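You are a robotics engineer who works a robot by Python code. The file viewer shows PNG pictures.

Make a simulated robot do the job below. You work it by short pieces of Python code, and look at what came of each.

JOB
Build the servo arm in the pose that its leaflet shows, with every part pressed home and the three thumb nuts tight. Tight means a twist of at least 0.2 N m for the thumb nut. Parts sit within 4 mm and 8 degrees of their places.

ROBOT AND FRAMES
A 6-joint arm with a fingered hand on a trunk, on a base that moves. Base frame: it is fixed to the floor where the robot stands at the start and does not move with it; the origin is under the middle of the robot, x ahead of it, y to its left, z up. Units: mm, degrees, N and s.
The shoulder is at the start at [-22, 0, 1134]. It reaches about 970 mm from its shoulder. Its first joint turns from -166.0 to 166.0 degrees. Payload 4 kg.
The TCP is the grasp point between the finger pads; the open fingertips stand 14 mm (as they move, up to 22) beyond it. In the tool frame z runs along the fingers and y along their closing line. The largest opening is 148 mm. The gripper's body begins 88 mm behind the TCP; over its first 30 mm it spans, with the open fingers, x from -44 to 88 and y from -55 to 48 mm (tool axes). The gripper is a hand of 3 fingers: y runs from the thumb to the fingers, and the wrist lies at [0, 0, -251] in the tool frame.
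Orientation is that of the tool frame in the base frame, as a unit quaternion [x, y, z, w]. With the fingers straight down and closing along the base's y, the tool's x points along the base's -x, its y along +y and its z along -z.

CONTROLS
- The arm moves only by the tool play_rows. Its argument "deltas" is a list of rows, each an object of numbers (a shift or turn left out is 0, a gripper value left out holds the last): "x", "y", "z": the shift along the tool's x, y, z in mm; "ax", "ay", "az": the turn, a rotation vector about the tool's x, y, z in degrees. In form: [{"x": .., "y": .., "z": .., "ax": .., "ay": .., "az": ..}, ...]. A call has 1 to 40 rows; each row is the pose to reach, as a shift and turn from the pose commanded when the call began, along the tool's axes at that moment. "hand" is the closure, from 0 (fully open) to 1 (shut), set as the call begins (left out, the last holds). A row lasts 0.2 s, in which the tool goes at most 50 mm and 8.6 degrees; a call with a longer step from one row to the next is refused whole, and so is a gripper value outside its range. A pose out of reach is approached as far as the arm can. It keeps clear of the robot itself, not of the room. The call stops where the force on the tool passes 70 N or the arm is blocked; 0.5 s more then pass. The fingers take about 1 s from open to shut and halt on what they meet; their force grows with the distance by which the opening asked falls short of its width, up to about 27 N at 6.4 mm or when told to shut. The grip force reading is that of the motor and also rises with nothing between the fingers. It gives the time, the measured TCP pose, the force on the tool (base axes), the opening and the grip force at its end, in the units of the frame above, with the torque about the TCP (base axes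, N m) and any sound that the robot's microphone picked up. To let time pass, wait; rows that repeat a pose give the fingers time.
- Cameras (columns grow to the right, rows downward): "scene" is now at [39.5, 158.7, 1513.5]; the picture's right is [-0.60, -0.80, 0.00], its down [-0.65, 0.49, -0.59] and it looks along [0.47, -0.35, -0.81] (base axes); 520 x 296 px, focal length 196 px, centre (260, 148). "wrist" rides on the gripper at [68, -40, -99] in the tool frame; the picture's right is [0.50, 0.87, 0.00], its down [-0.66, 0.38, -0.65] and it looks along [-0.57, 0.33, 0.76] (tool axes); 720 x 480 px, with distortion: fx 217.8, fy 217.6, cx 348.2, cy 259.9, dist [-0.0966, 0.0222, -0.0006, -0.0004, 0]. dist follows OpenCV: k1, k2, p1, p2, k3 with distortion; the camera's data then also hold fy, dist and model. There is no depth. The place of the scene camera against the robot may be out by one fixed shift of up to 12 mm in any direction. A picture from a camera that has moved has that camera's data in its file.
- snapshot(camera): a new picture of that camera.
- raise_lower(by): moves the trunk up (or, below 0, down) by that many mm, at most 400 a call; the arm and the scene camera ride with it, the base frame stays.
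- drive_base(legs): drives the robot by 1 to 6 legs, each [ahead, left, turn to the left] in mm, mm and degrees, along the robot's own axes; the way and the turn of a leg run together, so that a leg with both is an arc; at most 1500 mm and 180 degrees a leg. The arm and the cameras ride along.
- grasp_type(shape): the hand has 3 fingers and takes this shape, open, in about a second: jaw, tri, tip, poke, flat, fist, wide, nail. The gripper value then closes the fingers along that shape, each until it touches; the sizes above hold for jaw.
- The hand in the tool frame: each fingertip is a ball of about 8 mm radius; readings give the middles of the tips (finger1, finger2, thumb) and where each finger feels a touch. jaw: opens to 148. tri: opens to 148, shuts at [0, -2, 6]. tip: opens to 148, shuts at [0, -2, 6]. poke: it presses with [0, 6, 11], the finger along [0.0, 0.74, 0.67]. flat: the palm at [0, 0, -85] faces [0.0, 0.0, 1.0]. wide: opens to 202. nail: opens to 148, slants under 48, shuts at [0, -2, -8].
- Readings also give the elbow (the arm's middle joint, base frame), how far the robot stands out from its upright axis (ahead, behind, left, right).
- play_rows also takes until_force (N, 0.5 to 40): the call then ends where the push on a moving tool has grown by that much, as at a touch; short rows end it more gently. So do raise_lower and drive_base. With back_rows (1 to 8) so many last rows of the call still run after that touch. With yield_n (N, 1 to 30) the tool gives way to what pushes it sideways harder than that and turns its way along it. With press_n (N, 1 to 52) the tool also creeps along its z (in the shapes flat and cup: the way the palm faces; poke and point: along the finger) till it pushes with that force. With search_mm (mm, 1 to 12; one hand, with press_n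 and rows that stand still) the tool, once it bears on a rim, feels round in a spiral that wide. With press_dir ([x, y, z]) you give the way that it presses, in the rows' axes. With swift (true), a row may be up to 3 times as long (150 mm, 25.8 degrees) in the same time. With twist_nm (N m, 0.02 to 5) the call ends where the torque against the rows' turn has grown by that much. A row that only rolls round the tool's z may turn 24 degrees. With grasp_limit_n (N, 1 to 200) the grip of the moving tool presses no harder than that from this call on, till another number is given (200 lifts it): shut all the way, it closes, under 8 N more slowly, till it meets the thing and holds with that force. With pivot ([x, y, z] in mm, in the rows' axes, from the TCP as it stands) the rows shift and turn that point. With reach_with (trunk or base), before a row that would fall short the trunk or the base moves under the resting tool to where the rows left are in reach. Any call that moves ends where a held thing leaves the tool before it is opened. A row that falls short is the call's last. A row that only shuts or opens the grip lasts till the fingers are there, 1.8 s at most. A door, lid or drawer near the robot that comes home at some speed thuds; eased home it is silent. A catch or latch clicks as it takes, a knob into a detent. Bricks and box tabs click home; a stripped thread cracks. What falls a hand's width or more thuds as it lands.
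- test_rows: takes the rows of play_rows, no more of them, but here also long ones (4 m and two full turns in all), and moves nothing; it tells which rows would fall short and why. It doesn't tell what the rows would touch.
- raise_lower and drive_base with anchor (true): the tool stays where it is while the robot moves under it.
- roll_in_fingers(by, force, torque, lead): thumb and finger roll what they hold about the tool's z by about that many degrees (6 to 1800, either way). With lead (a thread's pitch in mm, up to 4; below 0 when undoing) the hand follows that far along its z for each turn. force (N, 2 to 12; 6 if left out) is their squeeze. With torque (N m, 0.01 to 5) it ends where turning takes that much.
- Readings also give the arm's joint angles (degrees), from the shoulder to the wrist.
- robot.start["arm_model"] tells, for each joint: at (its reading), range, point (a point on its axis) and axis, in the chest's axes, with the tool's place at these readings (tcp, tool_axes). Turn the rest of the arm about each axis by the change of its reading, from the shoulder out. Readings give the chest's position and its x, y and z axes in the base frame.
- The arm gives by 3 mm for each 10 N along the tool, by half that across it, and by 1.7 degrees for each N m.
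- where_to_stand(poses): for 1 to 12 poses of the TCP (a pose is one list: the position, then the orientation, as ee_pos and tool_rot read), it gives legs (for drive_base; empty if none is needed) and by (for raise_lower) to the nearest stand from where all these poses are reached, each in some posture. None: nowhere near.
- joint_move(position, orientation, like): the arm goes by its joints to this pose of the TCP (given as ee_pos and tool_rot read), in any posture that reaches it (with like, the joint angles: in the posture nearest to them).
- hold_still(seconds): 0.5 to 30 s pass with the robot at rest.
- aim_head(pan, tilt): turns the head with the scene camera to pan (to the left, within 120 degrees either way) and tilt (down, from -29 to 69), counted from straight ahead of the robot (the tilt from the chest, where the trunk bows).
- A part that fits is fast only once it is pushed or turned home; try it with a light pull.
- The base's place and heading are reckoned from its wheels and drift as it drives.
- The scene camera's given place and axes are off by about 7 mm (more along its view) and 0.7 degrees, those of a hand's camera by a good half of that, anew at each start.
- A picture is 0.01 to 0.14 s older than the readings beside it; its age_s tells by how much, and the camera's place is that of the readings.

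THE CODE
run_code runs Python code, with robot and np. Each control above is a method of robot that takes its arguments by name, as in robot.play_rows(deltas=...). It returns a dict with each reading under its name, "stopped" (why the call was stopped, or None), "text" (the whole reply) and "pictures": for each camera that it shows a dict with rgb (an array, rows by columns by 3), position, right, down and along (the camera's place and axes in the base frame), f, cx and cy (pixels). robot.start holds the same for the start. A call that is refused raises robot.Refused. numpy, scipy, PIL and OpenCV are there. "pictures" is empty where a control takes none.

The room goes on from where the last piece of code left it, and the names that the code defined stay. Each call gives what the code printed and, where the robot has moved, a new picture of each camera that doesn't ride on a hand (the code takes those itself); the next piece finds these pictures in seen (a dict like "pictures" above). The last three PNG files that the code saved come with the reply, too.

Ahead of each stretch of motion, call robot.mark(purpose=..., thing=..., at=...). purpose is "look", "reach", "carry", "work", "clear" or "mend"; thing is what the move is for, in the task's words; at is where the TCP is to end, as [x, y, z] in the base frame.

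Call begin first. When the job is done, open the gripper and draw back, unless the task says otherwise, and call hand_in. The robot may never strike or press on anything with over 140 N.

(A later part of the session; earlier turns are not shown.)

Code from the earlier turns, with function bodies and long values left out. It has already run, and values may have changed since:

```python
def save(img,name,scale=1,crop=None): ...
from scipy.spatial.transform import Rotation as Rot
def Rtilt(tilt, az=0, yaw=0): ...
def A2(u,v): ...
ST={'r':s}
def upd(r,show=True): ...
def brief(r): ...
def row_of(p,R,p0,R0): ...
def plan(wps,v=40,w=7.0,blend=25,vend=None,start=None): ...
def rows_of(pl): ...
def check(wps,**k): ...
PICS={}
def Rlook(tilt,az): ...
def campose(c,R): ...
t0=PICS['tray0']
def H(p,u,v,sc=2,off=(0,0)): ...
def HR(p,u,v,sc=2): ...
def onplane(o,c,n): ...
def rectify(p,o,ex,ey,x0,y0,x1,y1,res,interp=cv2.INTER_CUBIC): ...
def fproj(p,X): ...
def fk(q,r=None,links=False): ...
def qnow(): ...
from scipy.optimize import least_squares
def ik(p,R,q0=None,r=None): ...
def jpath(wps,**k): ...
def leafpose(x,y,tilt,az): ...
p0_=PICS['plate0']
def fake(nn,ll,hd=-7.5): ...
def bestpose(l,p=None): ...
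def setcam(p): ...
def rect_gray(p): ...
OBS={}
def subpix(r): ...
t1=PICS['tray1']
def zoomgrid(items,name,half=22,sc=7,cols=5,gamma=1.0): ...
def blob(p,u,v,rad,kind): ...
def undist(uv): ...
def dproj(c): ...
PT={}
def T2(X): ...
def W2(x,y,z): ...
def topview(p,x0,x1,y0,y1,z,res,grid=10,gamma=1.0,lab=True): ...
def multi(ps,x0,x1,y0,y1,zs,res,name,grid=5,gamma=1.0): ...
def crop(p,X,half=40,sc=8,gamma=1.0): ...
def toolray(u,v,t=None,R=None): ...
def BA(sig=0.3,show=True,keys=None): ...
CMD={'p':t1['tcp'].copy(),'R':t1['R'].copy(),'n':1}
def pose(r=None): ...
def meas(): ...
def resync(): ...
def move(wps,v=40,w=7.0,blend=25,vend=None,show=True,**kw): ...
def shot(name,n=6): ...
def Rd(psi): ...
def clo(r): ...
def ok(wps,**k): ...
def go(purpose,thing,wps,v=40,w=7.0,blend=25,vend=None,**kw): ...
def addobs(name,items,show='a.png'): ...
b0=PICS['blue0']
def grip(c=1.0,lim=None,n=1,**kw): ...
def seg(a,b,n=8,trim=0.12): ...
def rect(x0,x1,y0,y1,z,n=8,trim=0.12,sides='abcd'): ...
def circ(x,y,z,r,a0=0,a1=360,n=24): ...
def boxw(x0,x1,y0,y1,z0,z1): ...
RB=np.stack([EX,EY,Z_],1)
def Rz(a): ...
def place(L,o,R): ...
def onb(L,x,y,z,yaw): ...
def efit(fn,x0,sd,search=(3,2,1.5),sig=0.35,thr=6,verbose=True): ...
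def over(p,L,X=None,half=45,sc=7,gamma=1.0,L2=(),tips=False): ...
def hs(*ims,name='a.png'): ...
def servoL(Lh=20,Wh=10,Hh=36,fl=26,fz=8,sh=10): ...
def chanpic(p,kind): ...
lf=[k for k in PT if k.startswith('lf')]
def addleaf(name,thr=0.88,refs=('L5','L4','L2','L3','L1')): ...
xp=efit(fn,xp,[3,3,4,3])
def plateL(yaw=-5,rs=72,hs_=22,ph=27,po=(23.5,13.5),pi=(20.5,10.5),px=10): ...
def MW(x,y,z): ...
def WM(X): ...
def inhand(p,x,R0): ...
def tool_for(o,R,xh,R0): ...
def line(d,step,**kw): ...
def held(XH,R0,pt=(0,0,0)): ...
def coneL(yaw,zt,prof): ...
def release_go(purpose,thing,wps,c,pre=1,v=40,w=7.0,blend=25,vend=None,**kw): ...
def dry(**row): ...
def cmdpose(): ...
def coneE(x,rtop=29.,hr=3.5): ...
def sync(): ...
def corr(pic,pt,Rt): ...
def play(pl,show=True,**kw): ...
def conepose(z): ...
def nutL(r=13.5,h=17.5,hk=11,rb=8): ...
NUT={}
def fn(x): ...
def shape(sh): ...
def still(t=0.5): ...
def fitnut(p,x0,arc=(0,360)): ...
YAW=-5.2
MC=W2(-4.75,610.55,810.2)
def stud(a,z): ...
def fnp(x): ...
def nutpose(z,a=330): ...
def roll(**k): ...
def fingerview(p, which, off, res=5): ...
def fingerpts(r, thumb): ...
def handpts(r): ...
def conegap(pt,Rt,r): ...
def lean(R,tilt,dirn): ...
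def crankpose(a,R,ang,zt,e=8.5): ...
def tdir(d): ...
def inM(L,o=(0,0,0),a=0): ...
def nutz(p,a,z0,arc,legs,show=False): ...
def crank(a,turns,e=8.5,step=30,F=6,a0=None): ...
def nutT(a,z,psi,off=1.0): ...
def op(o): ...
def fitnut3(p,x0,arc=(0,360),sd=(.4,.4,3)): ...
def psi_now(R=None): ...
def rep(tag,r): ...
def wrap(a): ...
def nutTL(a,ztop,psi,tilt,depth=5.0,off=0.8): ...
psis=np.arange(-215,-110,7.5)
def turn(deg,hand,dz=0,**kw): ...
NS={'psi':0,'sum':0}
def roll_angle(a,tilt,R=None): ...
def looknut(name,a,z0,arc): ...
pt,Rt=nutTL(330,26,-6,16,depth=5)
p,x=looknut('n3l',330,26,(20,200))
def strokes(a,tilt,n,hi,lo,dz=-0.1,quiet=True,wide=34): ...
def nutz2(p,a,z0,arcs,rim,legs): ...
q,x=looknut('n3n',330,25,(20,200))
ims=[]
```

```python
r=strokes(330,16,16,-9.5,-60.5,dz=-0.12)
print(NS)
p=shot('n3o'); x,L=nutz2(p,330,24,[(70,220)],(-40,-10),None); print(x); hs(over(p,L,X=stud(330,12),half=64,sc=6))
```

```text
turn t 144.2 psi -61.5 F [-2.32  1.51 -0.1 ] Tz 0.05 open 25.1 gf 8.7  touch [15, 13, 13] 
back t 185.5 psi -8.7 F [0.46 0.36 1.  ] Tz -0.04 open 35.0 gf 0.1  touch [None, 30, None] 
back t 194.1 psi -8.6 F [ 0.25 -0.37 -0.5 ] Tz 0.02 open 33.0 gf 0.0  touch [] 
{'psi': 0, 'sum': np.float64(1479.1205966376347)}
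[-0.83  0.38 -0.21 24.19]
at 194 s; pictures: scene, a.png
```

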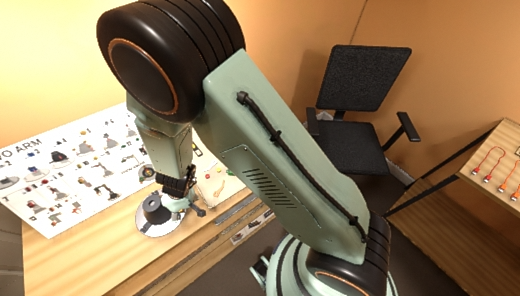

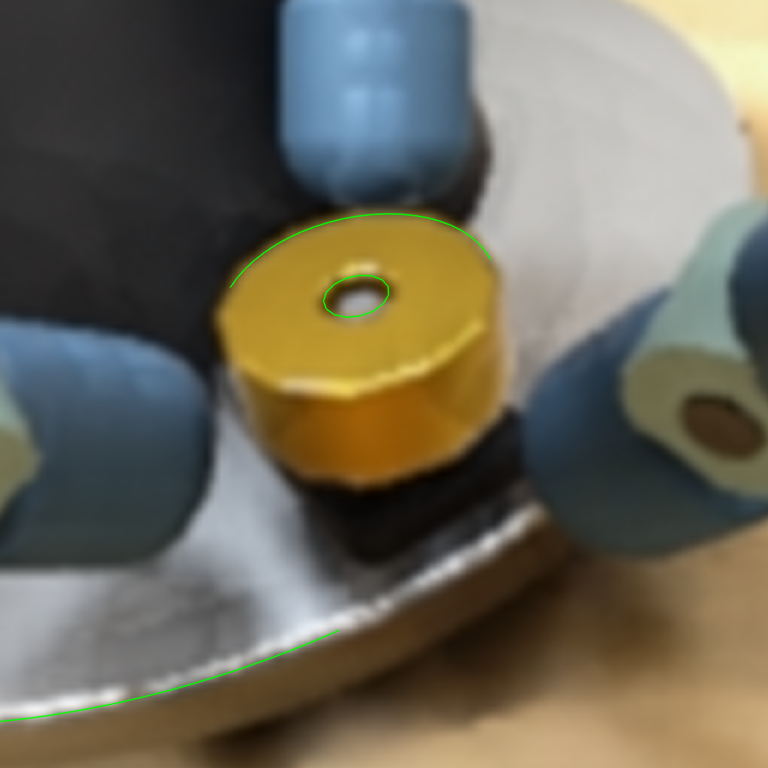

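```python
r=strokes(330,16,8,-11,-60,dz=-0.05,quiet=False)
print(NS)
p=shot('n3p'); hs(over(p,[],X=stud(330,12),half=64,sc=6))
```

```text
turn t 195.5 psi -61.1 F [ 0.37  0.25 -1.  ] Tz 0.04 open 25.4 gf 9.9  touch [14, 13, 13] 
turn t 198.3 psi -61.0 F [-1.   -3.16  0.  ] Tz 0.04 open 24.0 gf 9.9  touch [14, 12, 13] 
turn t 200.7 psi -60.8 F [0.89 0.92 0.  ] Tz 0.04 open 25.2 gf 10.0  touch [14, 13, 13] 
turn t 203.2 psi -61.0 F [-0.88 -0.22  0.2 ] Tz 0.03 open 25.5 gf 7.4  touch [13, 12, 13] 
turn t 206.2 psi -61.0 F [ 2.83 -0.84 -2.3 ] Tz 0.04 open 25.1 gf 8.6  touch [13, 12, 14] 
turn t 210.1 psi -60.7 F [-1.64 -1.33 -2.8 ] Tz 0.02 open 25.2 gf 10.2  touch [14, 12, 14] 
turn t 214.0 psi -61.1 F [-0.16 -1.84 -0.2 ] Tz 0.03 open 25.3 gf 7.0  touch [14, 13, 14] 
turn t 216.1 psi -60.9 F [-1.3  -0.88  0.  ] Tz 0.06 open 24.9 gf 8.8  touch [14, 13, 14] 
back t 217.3 psi -10.1 F [0.03 0.51 0.5 ] Tz -0.01 open 31.9 gf 0.0  touch [] 
{'psi': 0, 'sum': np.float64(1872.620861975956)}
at 217 s; pictures: scene, a.png
```

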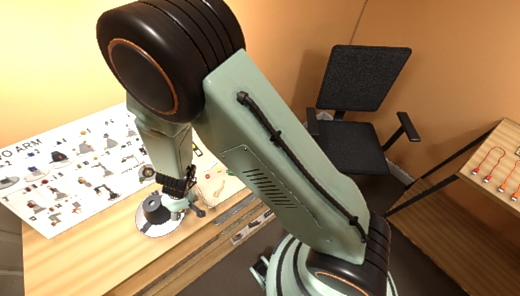

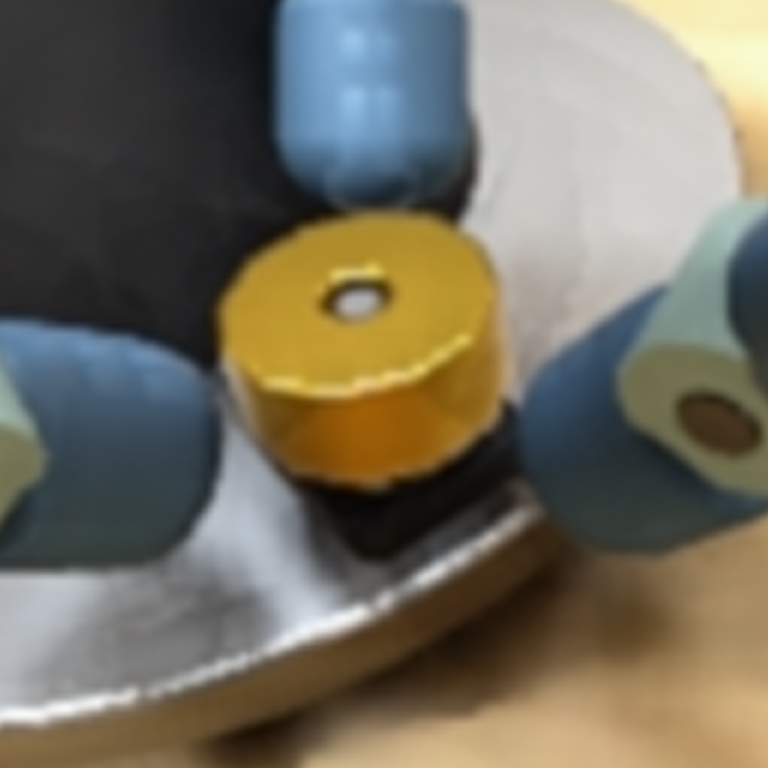

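```python
x,L=nutz2(p,330,23.5,[(70,220)],(-40,-10),None); print(x)
r=strokes(330,16,4,-11,-60,dz=0,quiet=False)
print(NS)
p=shot('n3q'); x,L=nutz2(p,330,23.5,[(70,220)],(-40,-10),None); print(x);hs(over(p,[],X=stud(330,12),half=64,sc=6))
```

```text
[-0.35  0.66 -0.23 23.9 ]
turn t 218.4 psi -61.0 F [ 0.59 -0.63 -0.3 ] Tz 0.09 open 24.6 gf 9.1  touch [14, 12, 13] 
turn t 222.2 psi -60.6 F [-1.37  0.43 -4.  ] Tz 0.03 open 25.4 gf 9.9  touch [13, 13, 14] 
turn t 224.5 psi -61.0 F [-1.11 -1.56  0.3 ] Tz 0.09 open 24.1 gf 9.2  touch [14, 13, 12] 
turn t 226.7 psi -60.9 F [-2.41 -0.82  0.1 ] Tz 0.13 open 24.6 gf 9.1  touch [14, 13, 12] 
{'psi': 0, 'sum': np.float64(2068.62099489813)}
[ 0.12 -0.49 -0.1  23.47]
at 227 s; pictures: scene, a.png
```

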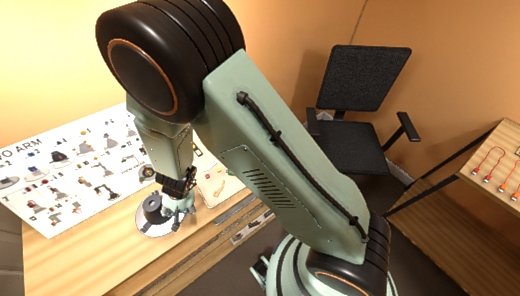

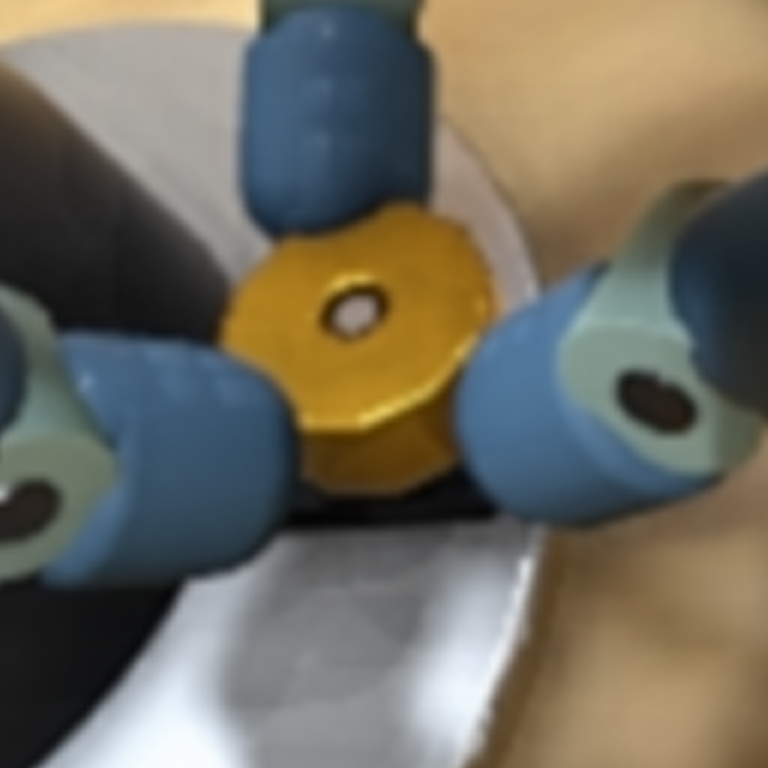

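```python
def tighten(a,tilt,hi,lo,tq=0.3,back=True,step=5):
    if back: r=turn(wrap(roll_angle(a,tilt)-hi),op(34))
    p_,R_=pose(); D=wrap(roll_angle(a,tilt)-lo); n=int(np.ceil(abs(D)/step))
    rows=[{'az':0.0}]*2+[{'az':float(D*(i+1)/n)} for i in range(n)]
    r=upd(robot.play_rows(deltas=rows,hand=op(12),twist_nm=tq,grasp_limit_n=25),False)
    if r['stopped']: sync()
    else: CMD['R']=R_@Rz(D)
    rep('tighten',r); return r
r=tighten(330,16,-14,-58)
p=shot('n3r');hs(over(p,[],X=stud(330,12),half=64,sc=6))
```

```text
tighten t 232.6 psi -58.5 F [-1.26  4.17  0.8 ] Tz 0.21 open 21.4 gf 24.8  touch [16, 13, 13]
at 233 s; pictures: scene, a.png
```

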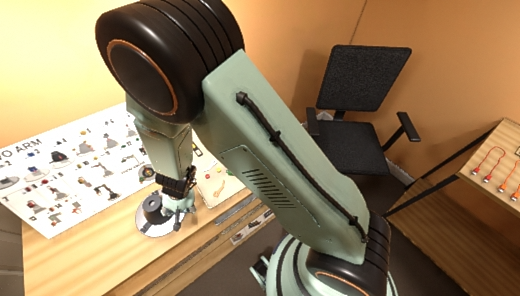

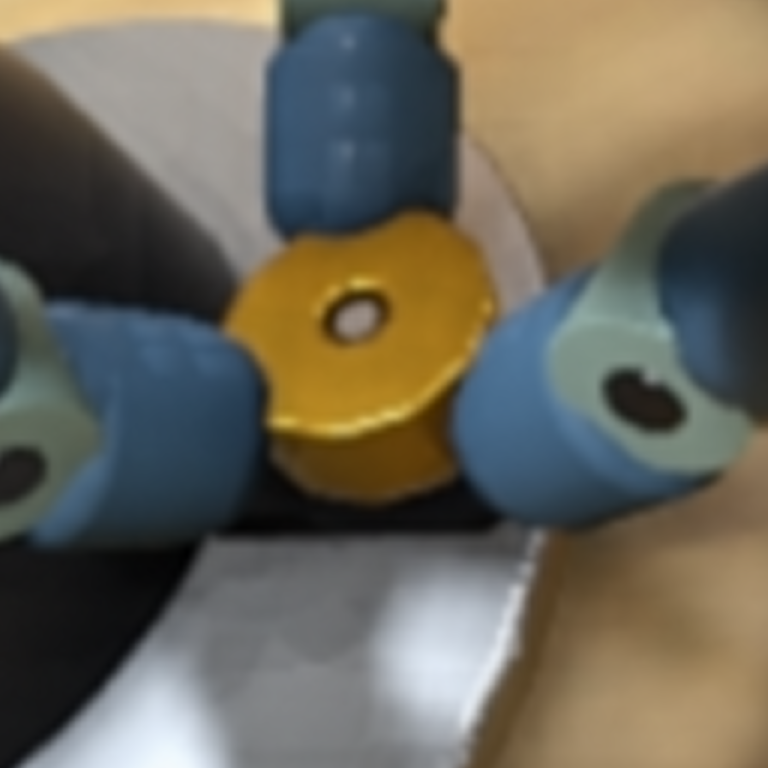

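```python
r=tighten(330,16,-14,-58,tq=0.3)
p=shot('n3s');hs(over(p,[],X=stud(330,12),half=64,sc=6))
def nuttq(a,r=None):
    r=r or ST['r']; pm,Rm=meas(); return float((np.array(r['torque'])+np.cross((pm-stud(a,20))*1e-3,r['wrist_force']))[2])
print(nuttq(330))
```

```text
tighten t 238.1 psi -58.2 F [ 8.02 -0.36  7.5 ] Tz 0.27 open 27.4 gf 25.1  touch [15, 10, 13] 
0.2756038297020672
at 238 s; pictures: scene, a.png
```

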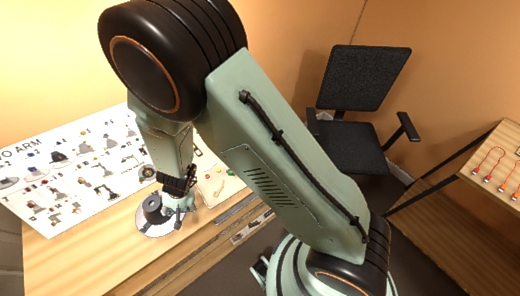

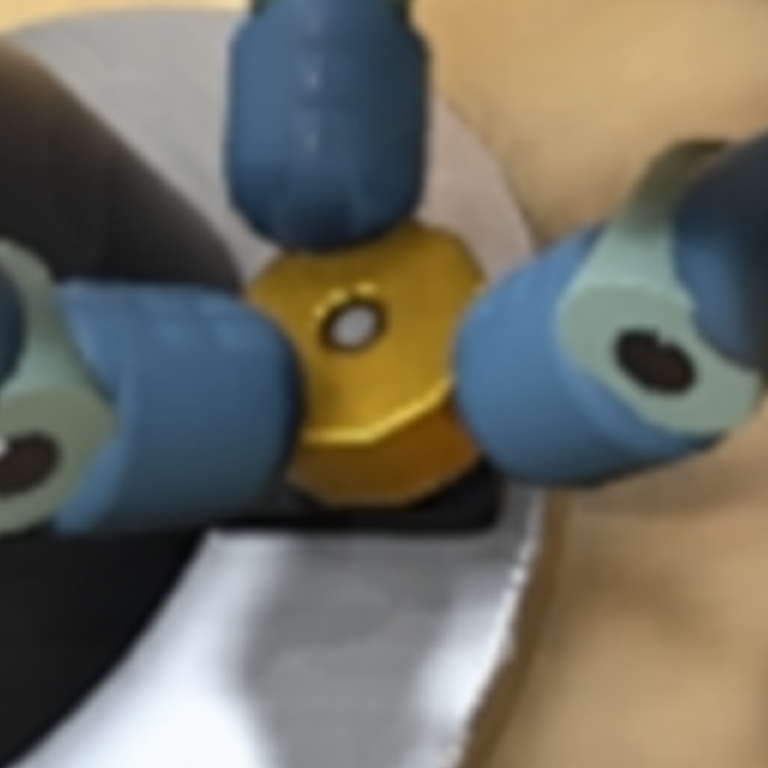

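```python
pt,Rt=nutTL(330,23.1,-22,0,depth=5,off=0.8)
print(conegap(pt,Rt,23.5),conegap(*nutTL(330,23.1,-50,0,depth=5,off=0.8),19))
p_,R_=pose()
pl=plan([(pt+W2(0,0.5,0.5),Rt)],v=10,w=6); pl=[(p_,R_)]+pl
r=play(pl,hand=op(32))
r=tighten(330,0,-22,-51,tq=0.32,back=False,step=4); print(nuttq(330))
p=shot('n3t');hs(over(p,[],X=stud(330,12),half=64,sc=6))
```

```text
-0.6584029454500232 -0.3911628700112094
t 242.3 bench [ 54.32 569.43 835.76] off [-0.42  0.35  1.26] [-0.13 -0.12 -0.23] F [ 0.11  0.72 -1.  ] T [0.03 0.01 0.02] open 32.4 gf 0.1
    fingertips: [[21.1, 12.9, 6.0], [-21.6, 12.7, 6.0], [0.7, -24.4, 6.2]]
    joint angles: [-31.3, 36.4, 0.0, 113.0, -8.8, 25.0, -28.9]
tighten t 246.2 psi -48.4 F [ 2.58 -1.17  0.  ] Tz 0.24 open 21.2 gf 24.5  touch [15, 12, 11] stopped in row 10: the torque grew by the amount asked; the 
0.24224121157639728
at 246 s; pictures: scene, a.png
```

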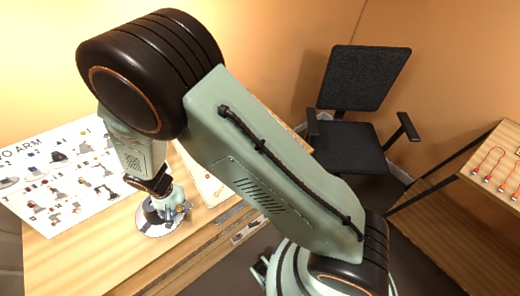

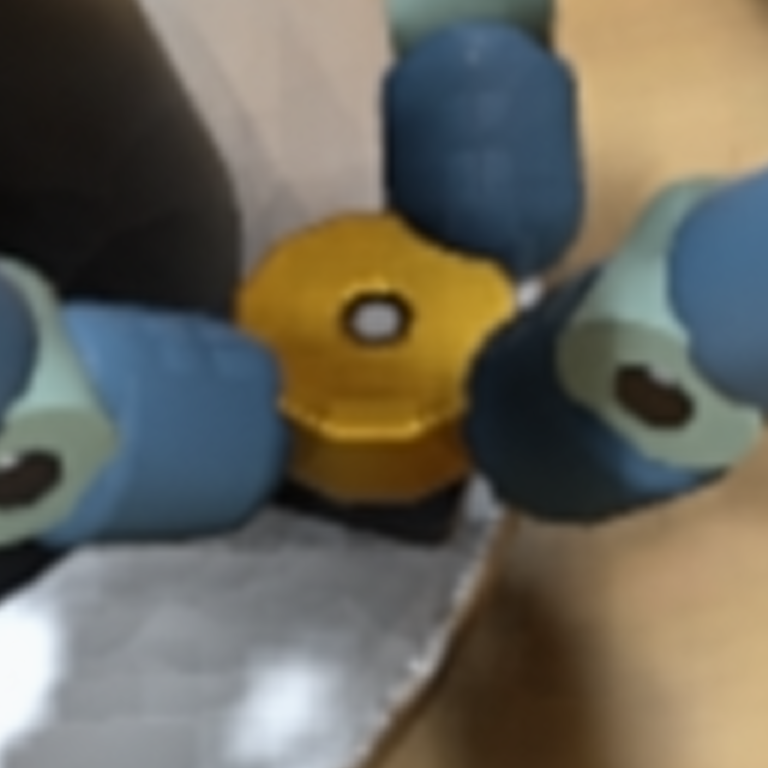

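```python
c0=PICS['cone0']
save(np.vstack([np.hstack([topview(p,490,600,740,880,z,3.4,10,0.8) for p in (b0,t0,p0_,t1)]) for z in (841.5,812)]),'a.png')
save(b0['rgb'][::-1,::-1],'b.png',8,(570,200,690,350))
```

```text
at 246 s; pictures: a.png, b.png
```

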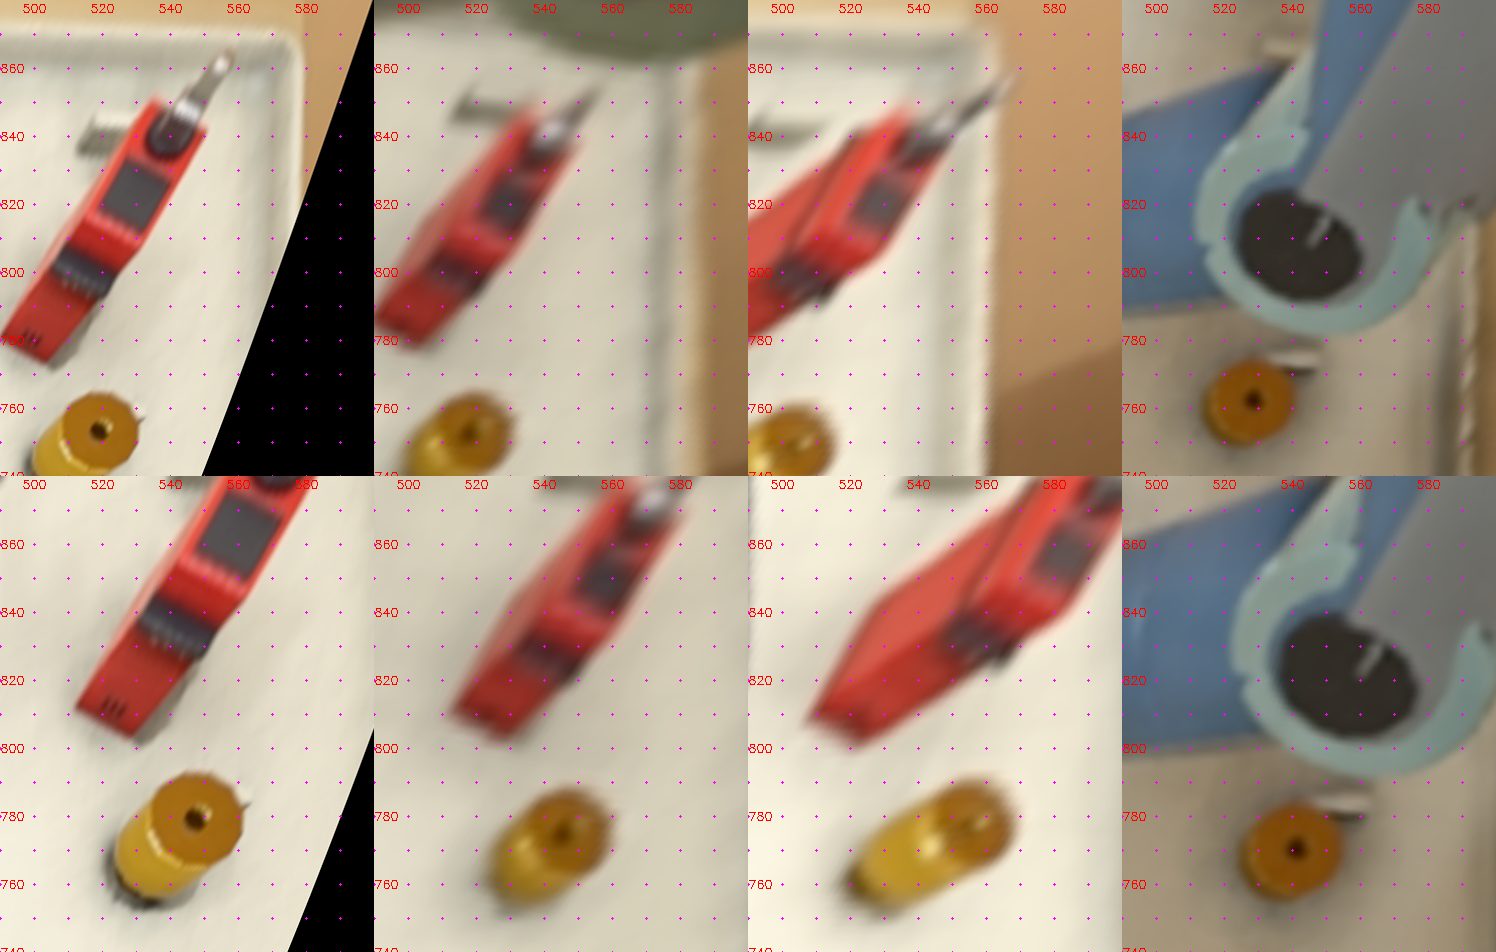

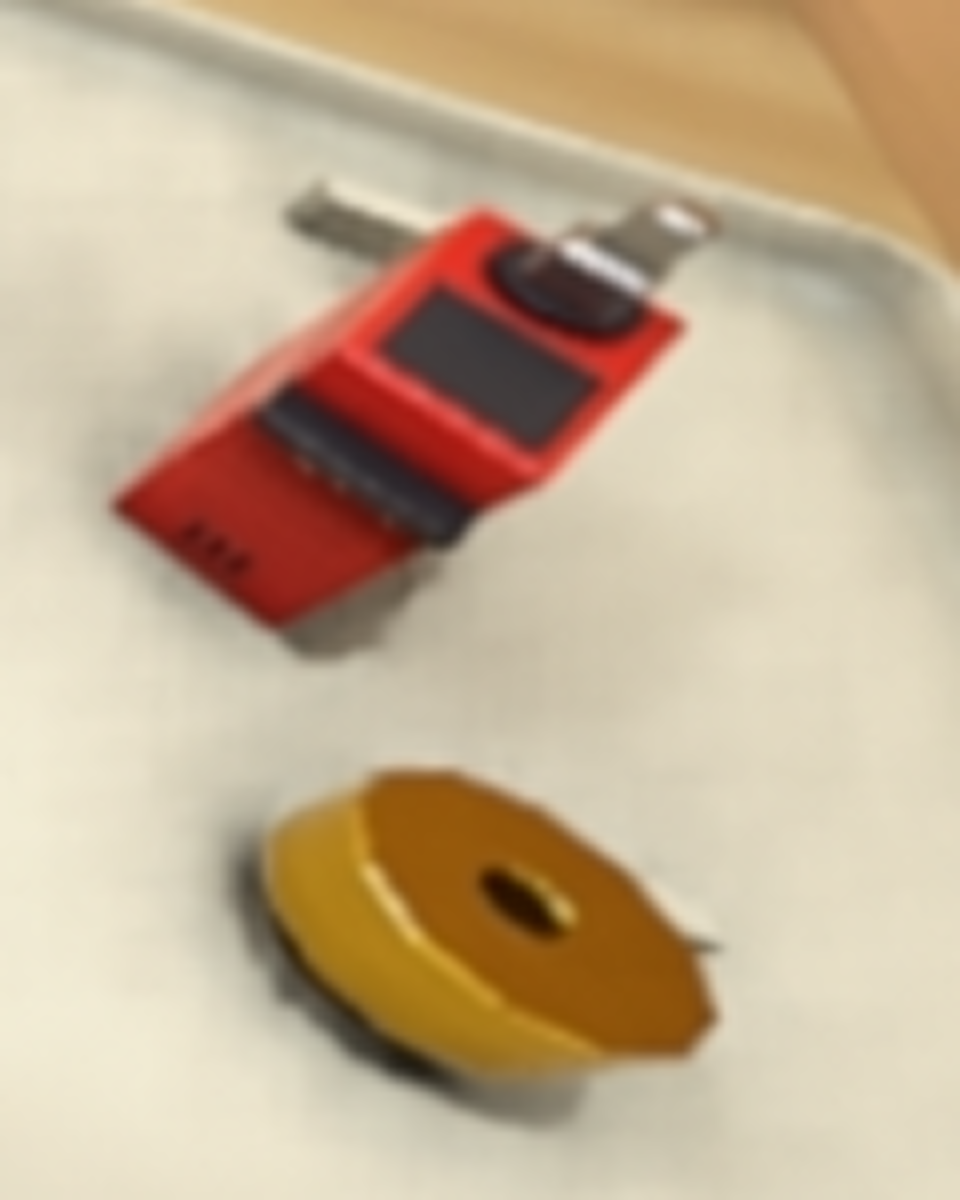

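```python
p_,R_=pose(); NUT[2]=np.array([536.7,767.5,822.2]); Cn=W2(*NUT[2])
release_go('reach','thumb nut',[(p_+W2(6,-4,45),Rd(-38)),(W2(300,660,905),Rd(-10)),(Cn+W2(0,-3,75),Rd(15)),(Cn+[0,0,38],Rd(15))],op(34),pre=2,blend=22,vend=8,grasp_limit_n=10)
p=shot('n2a'); x=fitnut3(p,NUT[2],sd=(2,2,.3)); print('in tool',p['R'].T@(W2(*x)-p['tcp']))
hs(over(p,onb(nutL(13,18,10.5),*x,0),X=p['tcp'],half=130,sc=4,tips=True))
```

```text
t 251.0 bench [536.92 767.14 861.26] off [ 0.22 -0.36  1.06] [-0.03  0.02 -0.18] F [-0.4  -0.05 -0.2 ] T [ 0.02 -0.03  0.01] open 33.9 gf 0.0
    fingertips: [[22.2, 11.6, 5.9], [-22.2, 12.5, 5.8], [-0.3, -25.1, 6.4]]
    joint angles: [22.4, 52.8, 0.0, 68.3, 3.4, 52.5, -129.3]
fit [535.63 768.47 822.22] +- [0.13 0.12 0.26] n 39 / 42 rms px 0.18
in tool [-1.67  1.08 38.81]
at 251 s; pictures: scene, a.png
```

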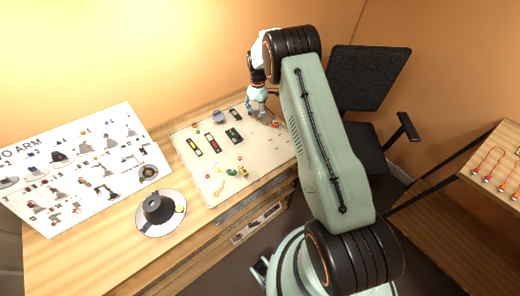

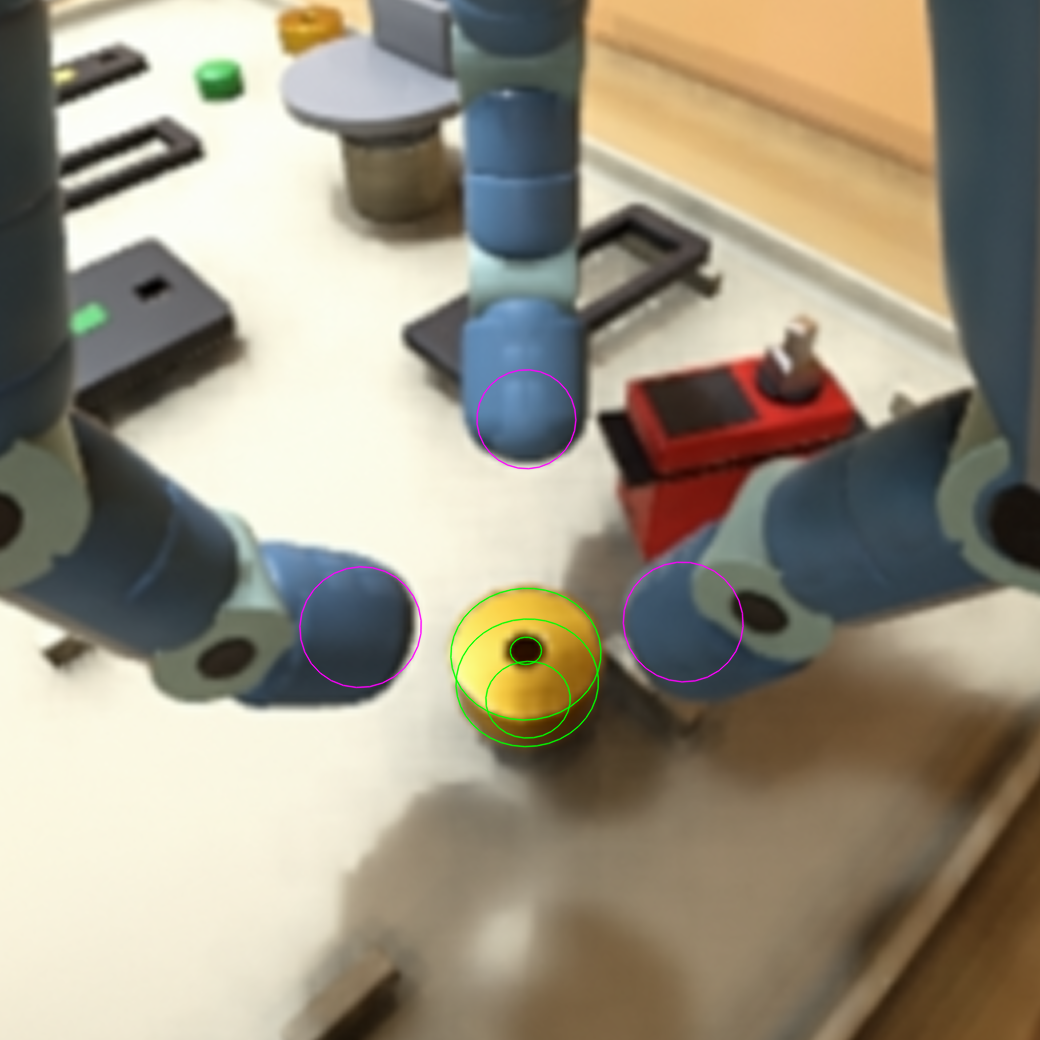

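```python
pt,Rt=corr(p,W2(*x)+[0,0,1.0],Rd(14))
r=go('reach','thumb nut',[(pt+[0,0,22],Rt),(pt,Rt)],v=14,blend=8,vend=4)
r=grip(1.0,lim=10)
p=shot('n2b'); x2=fitnut3(p,x,(60,210),sd=(2,2,.3)); print('in tool',p['R'].T@(W2(*x2)-p['tcp']))
hs(over(p,onb(nutL(13,18,10.5),*x2,0),X=p['tcp'],half=80,sc=6,tips=True))
```

```text
t 252.5 bench [534.78 768.1  823.45] off [-0.42 -0.7   1.06] [-0.06  0.05  0.1 ] F [-0.28 -0.14 -0.5 ] T [-0.    0.02 -0.01] open 33.9 gf 0.0
    fingertips: [[22.2, 11.6, 5.9], [-22.2, 12.5, 5.8], [-0.3, -25.1, 6.4]]
    joint angles: [22.0, 56.6, 0.0, 67.4, 3.5, 49.5, -128.6]
t 253.4 bench [534.55 767.74 823.12] off [-0.66 -1.06  0.73] [-0.11  0.06  0.1 ] F [ 0.57 -0.53 -1.1 ] T [-0.    0.01 -0.04] open 21.5 gf 6.8
    mean force: [-0.09, -0.07, -0.14]
    fingertips: [[17.0, 8.9, 5.8], [-16.6, 9.2, 6.5], [0.8, -20.4, 5.7]]
    touch: [[12.3, 6.4, 5.6], [-11.6, 6.2, 6.0], [-0.9, -13.1, 5.4]]
    joint angles: [22.0, 56.6, 0.0, 67.5, 3.5, 49.5, -128.6]
fit [534.63 768.45 822.19] +- [0.19 0.18 0.26] n 42 / 42 rms px 0.2
in tool [-0.78  0.08  0.94]
at 253 s; pictures: scene, a.png
```

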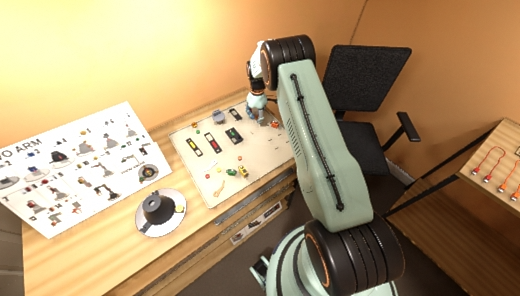

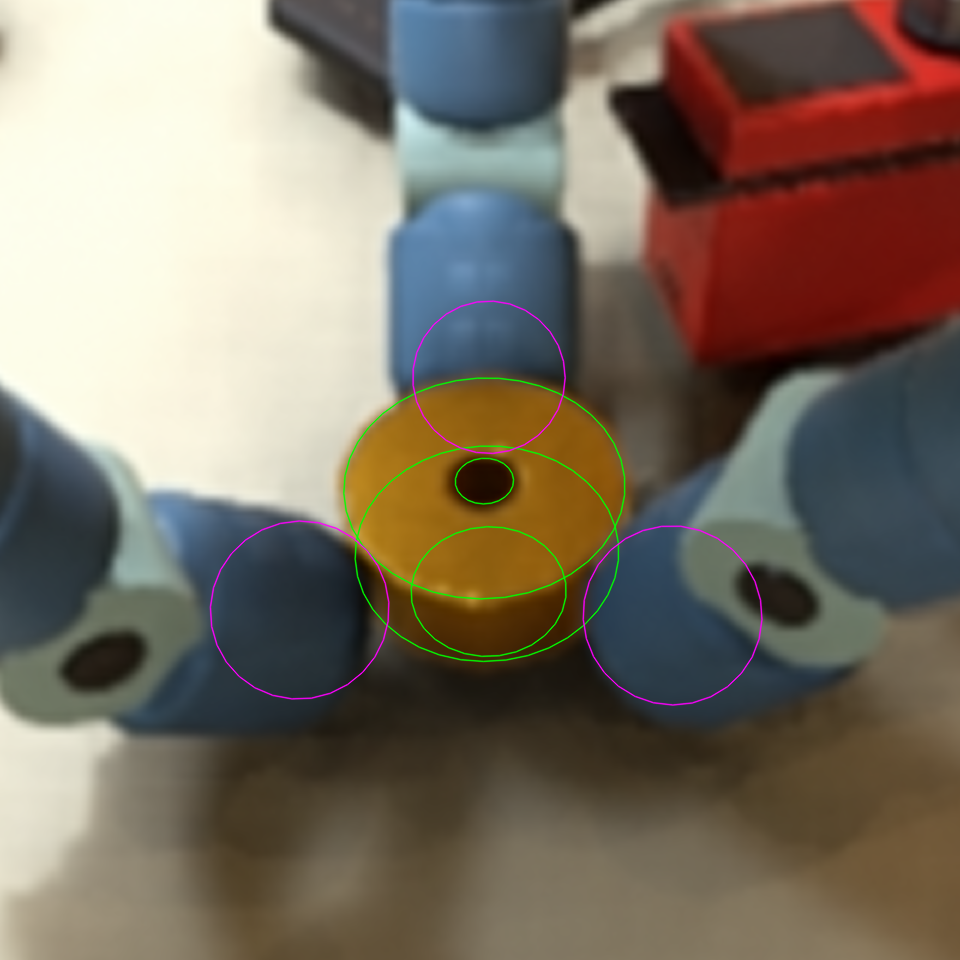

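```python
p_,R_=sync(); Rp=Rd(-18)
print([round(conegap(stud(210,z),Rp,19),1) for z in (100,80,60,45,28)])
go('carry','thumb nut',[(p_+[0,0,85],R_),(W2(150,640,925),Rd(-5)),(stud(210,112),Rp),(stud(210,47),Rp)],blend=25,vend=6)
p=shot('n2c')
x2=fitnut3(p,T2(p['tcp']+p['R']@[0,1,0.9]),(20,170),sd=(2,2,.3)); XN=p['R'].T@(W2(*x2)-p['tcp']); print('in tool',XN)
def fnp(x): return [(p,onb([circ(0,0,0,xp[3],222,300,40)],x[0],x[1],xp[2],0)),(p,onb([circ(0,0,74.6,28.85,-70,20,20)],x[0],x[1],xp[2],0))]
xq=efit(fnp,T2(MC)[:2],[1,1])
hs(over(p,onb(nutL(13,18,10.5),*x2,0)+fnp(xq)[0][1]+fnp(xq)[1][1],X=p['tcp']+[0,0,-20],half=200,sc=3,L2=[l-W2(*xp[:3])+W2(*xq,xp[2]) for l in plateL(YAW)[:6]]))
```

```text
[np.float64(29.7), np.float64(18.5), np.float64(12.9), np.float64(7.3), np.float64(1.6)]
t 258.3 bench [-70.37 579.62 856.94] off [-0.26 -0.73 -0.26] [-0.02 -0.22  0.07] F [ 0.29 -0.67 -0.4 ] T [ 0.01  0.03 -0.01] open 21.4 gf 7.0
    fingertips: [[16.3, 7.7, 6.2], [-16.2, 8.9, 4.8], [-0.2, -18.5, 6.7]]
    touch: [[10.6, 5.7, 6.4], [-11.5, 5.9, 5.4], [-1.3, -13.4, 5.6]]
    joint angles: [-42.3, 42.3, 0.0, 95.1, -8.0, 37.8, -23.8]
fit [-69.72 581.78 855.96] +- [0.09 0.25 0.27] n 42 / 42 rms px 0.33
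in tool [-2.24  0.17  0.98]
fit [ -6.77 610.81] +- [0.06 0.04] n 58 / 60 rms px 0.31
at 258 s; pictures: scene, a.png
```

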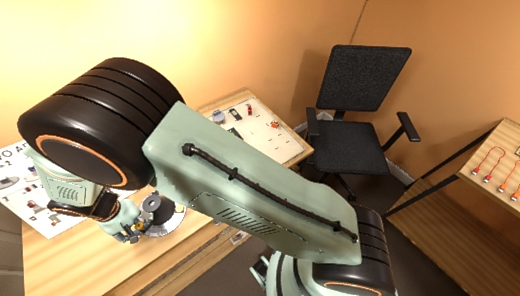

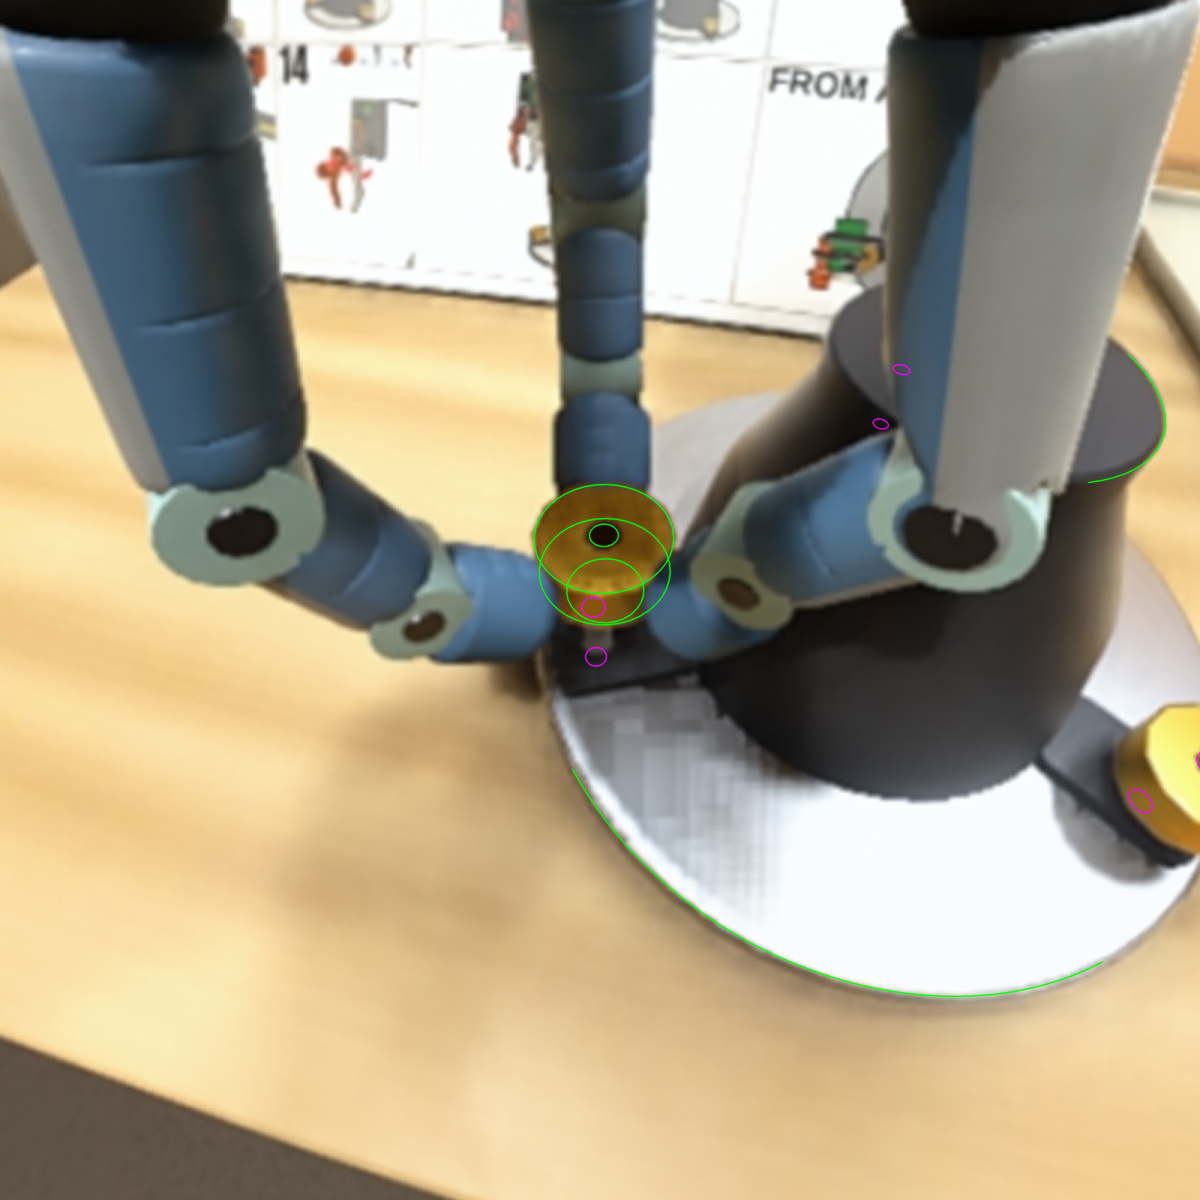

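```python
def leafcheck(name,thr=0.8):
    addleaf(name,thr); p=PICS[name]; ks=[k for k in lf if name in OBS[k]]
    X=np.array([PT[k] for k in ks]);U=np.array([OBS[k].pop(name) for k in ks])
    if len(ks)<4: return None
    z=least_squares(lambda x:np.r_[(fproj(p,(X-p['position'])@Rot.from_rotvec(x[3:],degrees=True).as_matrix().T+p['position']+x[:3])-U).ravel()/0.3,x[:3]/1.5,x[3:]/0.06],np.zeros(6),loss='soft_l1')
    print(name,len(ks),'world appears shifted by',T2(z.x[:3]),z.x[3:]); return z.x[:3]
for k in ('n2c','cone2','cone4','n3c','n3g'): leafcheck(k)
```

```text
n2c 23 [ 0.8  -0.43]
n2c 23 world appears shifted by [-1.1   0.59 -0.63] [-0.02 -0.    0.02]
cone2 25 [-0.82  0.7 ]
cone2 25 world appears shifted by [0.11 0.38 0.6 ] [-0.01 -0.02 -0.03]
cone4 17 [ 0.08 -0.47]
cone4 17 world appears shifted by [-0.38  0.43 -0.64] [-0.01 -0.   -0.  ]
n3c 24 [0.61 0.06]
n3c 24 world appears shifted by [ 0.14 -0.55 -0.02] [ 0.07 -0.01  0.03]
n3g 54 [-0.32 -0.26]
n3g 54 world appears shifted by [ 0.11  0.17 -0.67] [-0.02 -0.04  0.  ]
at 258 s; pictures: none, as the robot has not moved
```

```python
dq=W2(xq[0]+0.4,xq[1],810.2)-MC
def nutpose(z,a=210): return corr(p,stud(a,z)+dq-Rp@XN,Rp)
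W=[nutpose(z) for z in np.r_[44.5,42.5,41,39.5,np.arange(37.5,22,-2.)]]
robot.mark(purpose='carry',thing='thumb nut',at=list(nutpose(27)[0]))
r=play(W,until_force=3)
print('nut top from stud',held(np.r_[XN,0,0,0],np.eye(3))-WM(stud(210,0)))
q=shot('n2d')
hs(over(q,place(nutL(13,18,10.5),q['tcp']+q['R']@XN,RB),X=q['tcp']+[0,0,-10],half=80,sc=6,L2=plateL(YAW)[:6]))
```

```text
t 261.3 bench [-71.68 579.37 837.45] off [-0.43  0.02 -0.02] [ 0.22 -0.06  0.13] F [ 0.74  0.5  -1.3 ] T [0.01 0.   0.01] open 21.5 gf 8.3
    fingertips: [[15.5, 8.1, 6.4], [-17.4, 8.8, 5.0], [0.4, -17.4, 5.5]]
    touch: [[9.7, 7.1, 5.8], [-12.4, 6.4, 4.8], [-1.1, -12.7, 6.4]]
    joint angles: [-42.2, 44.4, 0.0, 95.0, -8.3, 35.4, -23.5]
    stopped in row 12: the force on the tool changed by as much as was asked; the commanded pose now lies on the row's line, as far along as the tool got
nut top from stud [-1.15  1.12 26.27]
at 261 s; pictures: scene, a.png
```

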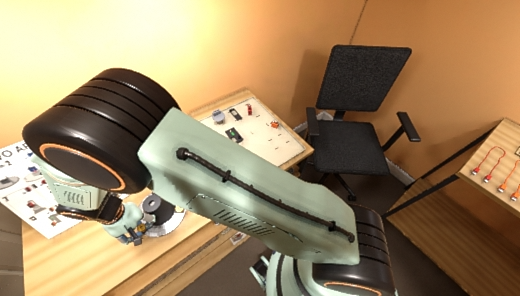

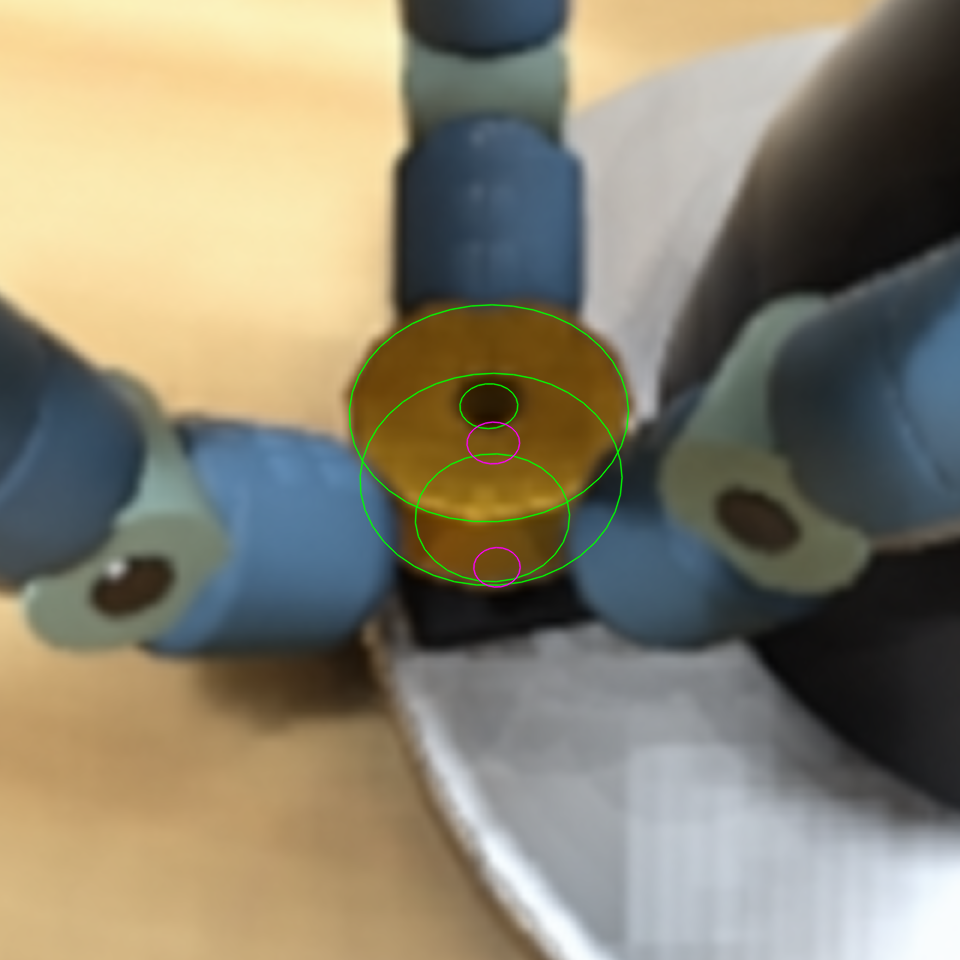

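```python
psis=np.arange(-65,116,15.);print(psis)
for tilt in (18,20):
  for zt in (27,23):
    print(tilt,zt,'shut',np.array([conegap(*nutTL(210,zt,ps,tilt,depth=5.5,off=0.5),19.5) for ps in psis]).round(1))
    print(tilt,zt,'open',np.array([conegap(*nutTL(210,zt+9,ps,tilt,depth=5.5,off=0.5),25) for ps in psis]).round(1))
    print(tilt,zt,'open low',np.array([conegap(*nutTL(210,zt,ps,tilt,depth=5.5,off=0.5),25) for ps in psis]).round(1))
print(ik(*nutTL(210,25,108,19),np.array([-48,48,89,-25,46,-130.])),ik(*nutTL(210,25,-58,19),np.array([-48,48,89,-25,46,30.])))
```

```text
[-65. -50. -35. -20.  -5.  10.  25.  40.  55.  70.  85. 100. 115.]
18 27 shut [ 1.   5.5 11.3  7.6  4.   2.6  2.9  2.6  4.   7.7 11.2  5.4  0.9]
18 27 open [ 1.2  7.  13.6  8.4  3.8  1.2  1.2  1.3  3.9  8.5 13.5  6.8  1.1]
18 27 open low [-2.   3.9 11.   5.6  0.7 -1.7 -1.7 -1.7  0.8  5.7 10.8  3.7 -2.1]
18 23 shut [-0.4  4.3 10.2  6.4  2.6  1.5  1.7  1.5  2.7  6.5 10.   4.2 -0.6]
18 23 open [-0.3  5.6 12.4  7.1  2.4 -0.2 -0.2 -0.2  2.5  7.2 12.3  5.4 -0.4]
18 23 open low [-3.4  2.7  9.9  4.4 -0.6 -2.9 -2.8 -2.9 -0.5  4.6  9.7  2.5 -3.5]
20 27 shut [ 1.8  6.1 11.8  8.   4.6  3.1  3.2  3.1  4.6  8.1 11.7  6.   1.7]
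20 27 open [ 2.1  7.8 14.   8.8  4.3  1.8  1.7  1.8  4.4  8.9 13.8  7.6  2. ]
20 27 open low [-1.1  4.6 11.3  6.1  1.3 -1.1 -1.2 -1.   1.4  6.3 11.2  4.4 -1.2]
20 23 shut [ 0.5  4.9 10.7  6.9  3.4  1.9  2.1  1.9  3.5  7.  10.5  4.8  0.4]
20 23 open [ 0.7  6.3 12.8  7.6  3.1  0.5  0.4  0.5  3.2  7.7 12.6  6.2  0.6]
20 23 open low [-2.5  3.4 10.2  4.9  0.3 -2.2 -2.3 -2.2  0.4  5.1 10.   3.2 -2.6]
(array([ -49.92,   50.11,   86.95,  -29.63,   50.84, -126.63]), np.float64(1.5814982197714803e-13)) (array([-49.93,  50.12,  86.94, -29.63,  50.84,  39.37]), np.float64(6.272562429238213e-13))
at 261 s; pictures: none, as the robot has not moved
```

```python
def prows(pl,**kw):
    rows=rows_of(pl); r=upd(robot.play_rows(deltas=rows,**kw),False)
    if r['stopped']: sync()
    else: CMD['p'],CMD['R']=pl[-1][0].copy(),pl[-1][1].copy()
    return r
SC={}
def spose(z,psi,tilt=None):
    pt,Rt=nutTL(SC['a'],z,psi,SC['tilt'] if tilt is None else tilt,depth=5.5,off=0.5); return pt+SC['off'],Rt
def rolls(z,a0,a1,tilt=None):
    n=int(np.ceil(abs(a1-a0)/23.6)); return [spose(z,a0+(a1-a0)*(i+1)/n,tilt) for i in range(n)]
def fwd(tq=0.12):
    z=SC['z']; r=prows([spose(z,SC['hi']-2)]+rolls(z,SC['hi']-2,SC['lo']),hand=op(19),twist_nm=tq)
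    SC['psi']=SC['lo'] if not r['stopped'] else SC['lo']+wrap(roll_angle(SC['a'],SC['tilt'])-SC['lo']+20)%360-20
    NS['sum']+=SC['hi']-SC['psi']; SC['z']=max(SC['z']-(SC['hi']-SC['psi'])/360*0.75,23.0); rep('turn',r); return r
def back(wide=34):
    z=SC['z']; r=prows([spose(z+9,SC['psi'])]+rolls(z+9,SC['psi'],SC['hi'])+[spose(z+3,SC['hi']),spose(z,SC['hi'])],hand=op(wide))
    if np.linalg.norm(r['wrist_force'])>2.5 or r.get('touch') or r['stopped']: rep('back',r)
    return r
pc,Rc=pose(); offv=pc+Rc@XN-stud(210,27); print(T2(offv)); offv[2]=0
SC.update(a=210,tilt=18.5,off=offv*0.6,hi=106,lo=-56,z=27.0); NS['sum']=0
robot.mark(purpose='work',thing='thumb nut',at=list(stud(210,24)))
r=turn(32,op(12)); rep('start',r)
pl=[pose()]+[spose(27+3*k,-50,SC['tilt']*k/3) for k in (1,2,3)]+rolls(36,-50,106)+[spose(30,106),spose(27,106)]
r=prows(pl,hand=op(34)); rep('back',r)
p=shot('n2e')
for i in range(3):
    r=fwd()
    if r['stopped']: break
    r=back()
    if r['stopped']: break
q=shot('n2f'); hs(over(p,place(nutL(13,18,10.5),stud(210,27),RB),X=stud(210,20),half=64,sc=6),over(q,place(nutL(13,18,10.5),stud(210,27),RB),X=stud(210,20),half=64,sc=6))
```

```text
[-0.6   1.2  -0.72]
start t 262.4 psi -50.2 F [-0.29  0.67  0.2 ] Tz 0.04 open 20.5 gf 6.8  touch [12, 13, 12] 
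back t 265.9 psi 106.7 F [0.09 0.11 0.2 ] Tz -0.01 open 34.9 gf 0.0  touch [] 
turn t 268.0 psi -56.4 F [0.04 1.22 0.7 ] Tz 0.02 open 24.9 gf 10.7  touch [13, 13, 13] 
turn t 272.4 psi -56.9 F [-1.8   1.38  0.3 ] Tz -0.03 open 23.9 gf 9.8  touch [13, 14, 12] 
turn t 276.8 psi -56.5 F [-0.6   0.73  1.8 ] Tz 0.05 open 25.0 gf 10.4  touch [13, 14, 13]
at 279 s; pictures: scene, a.png
```

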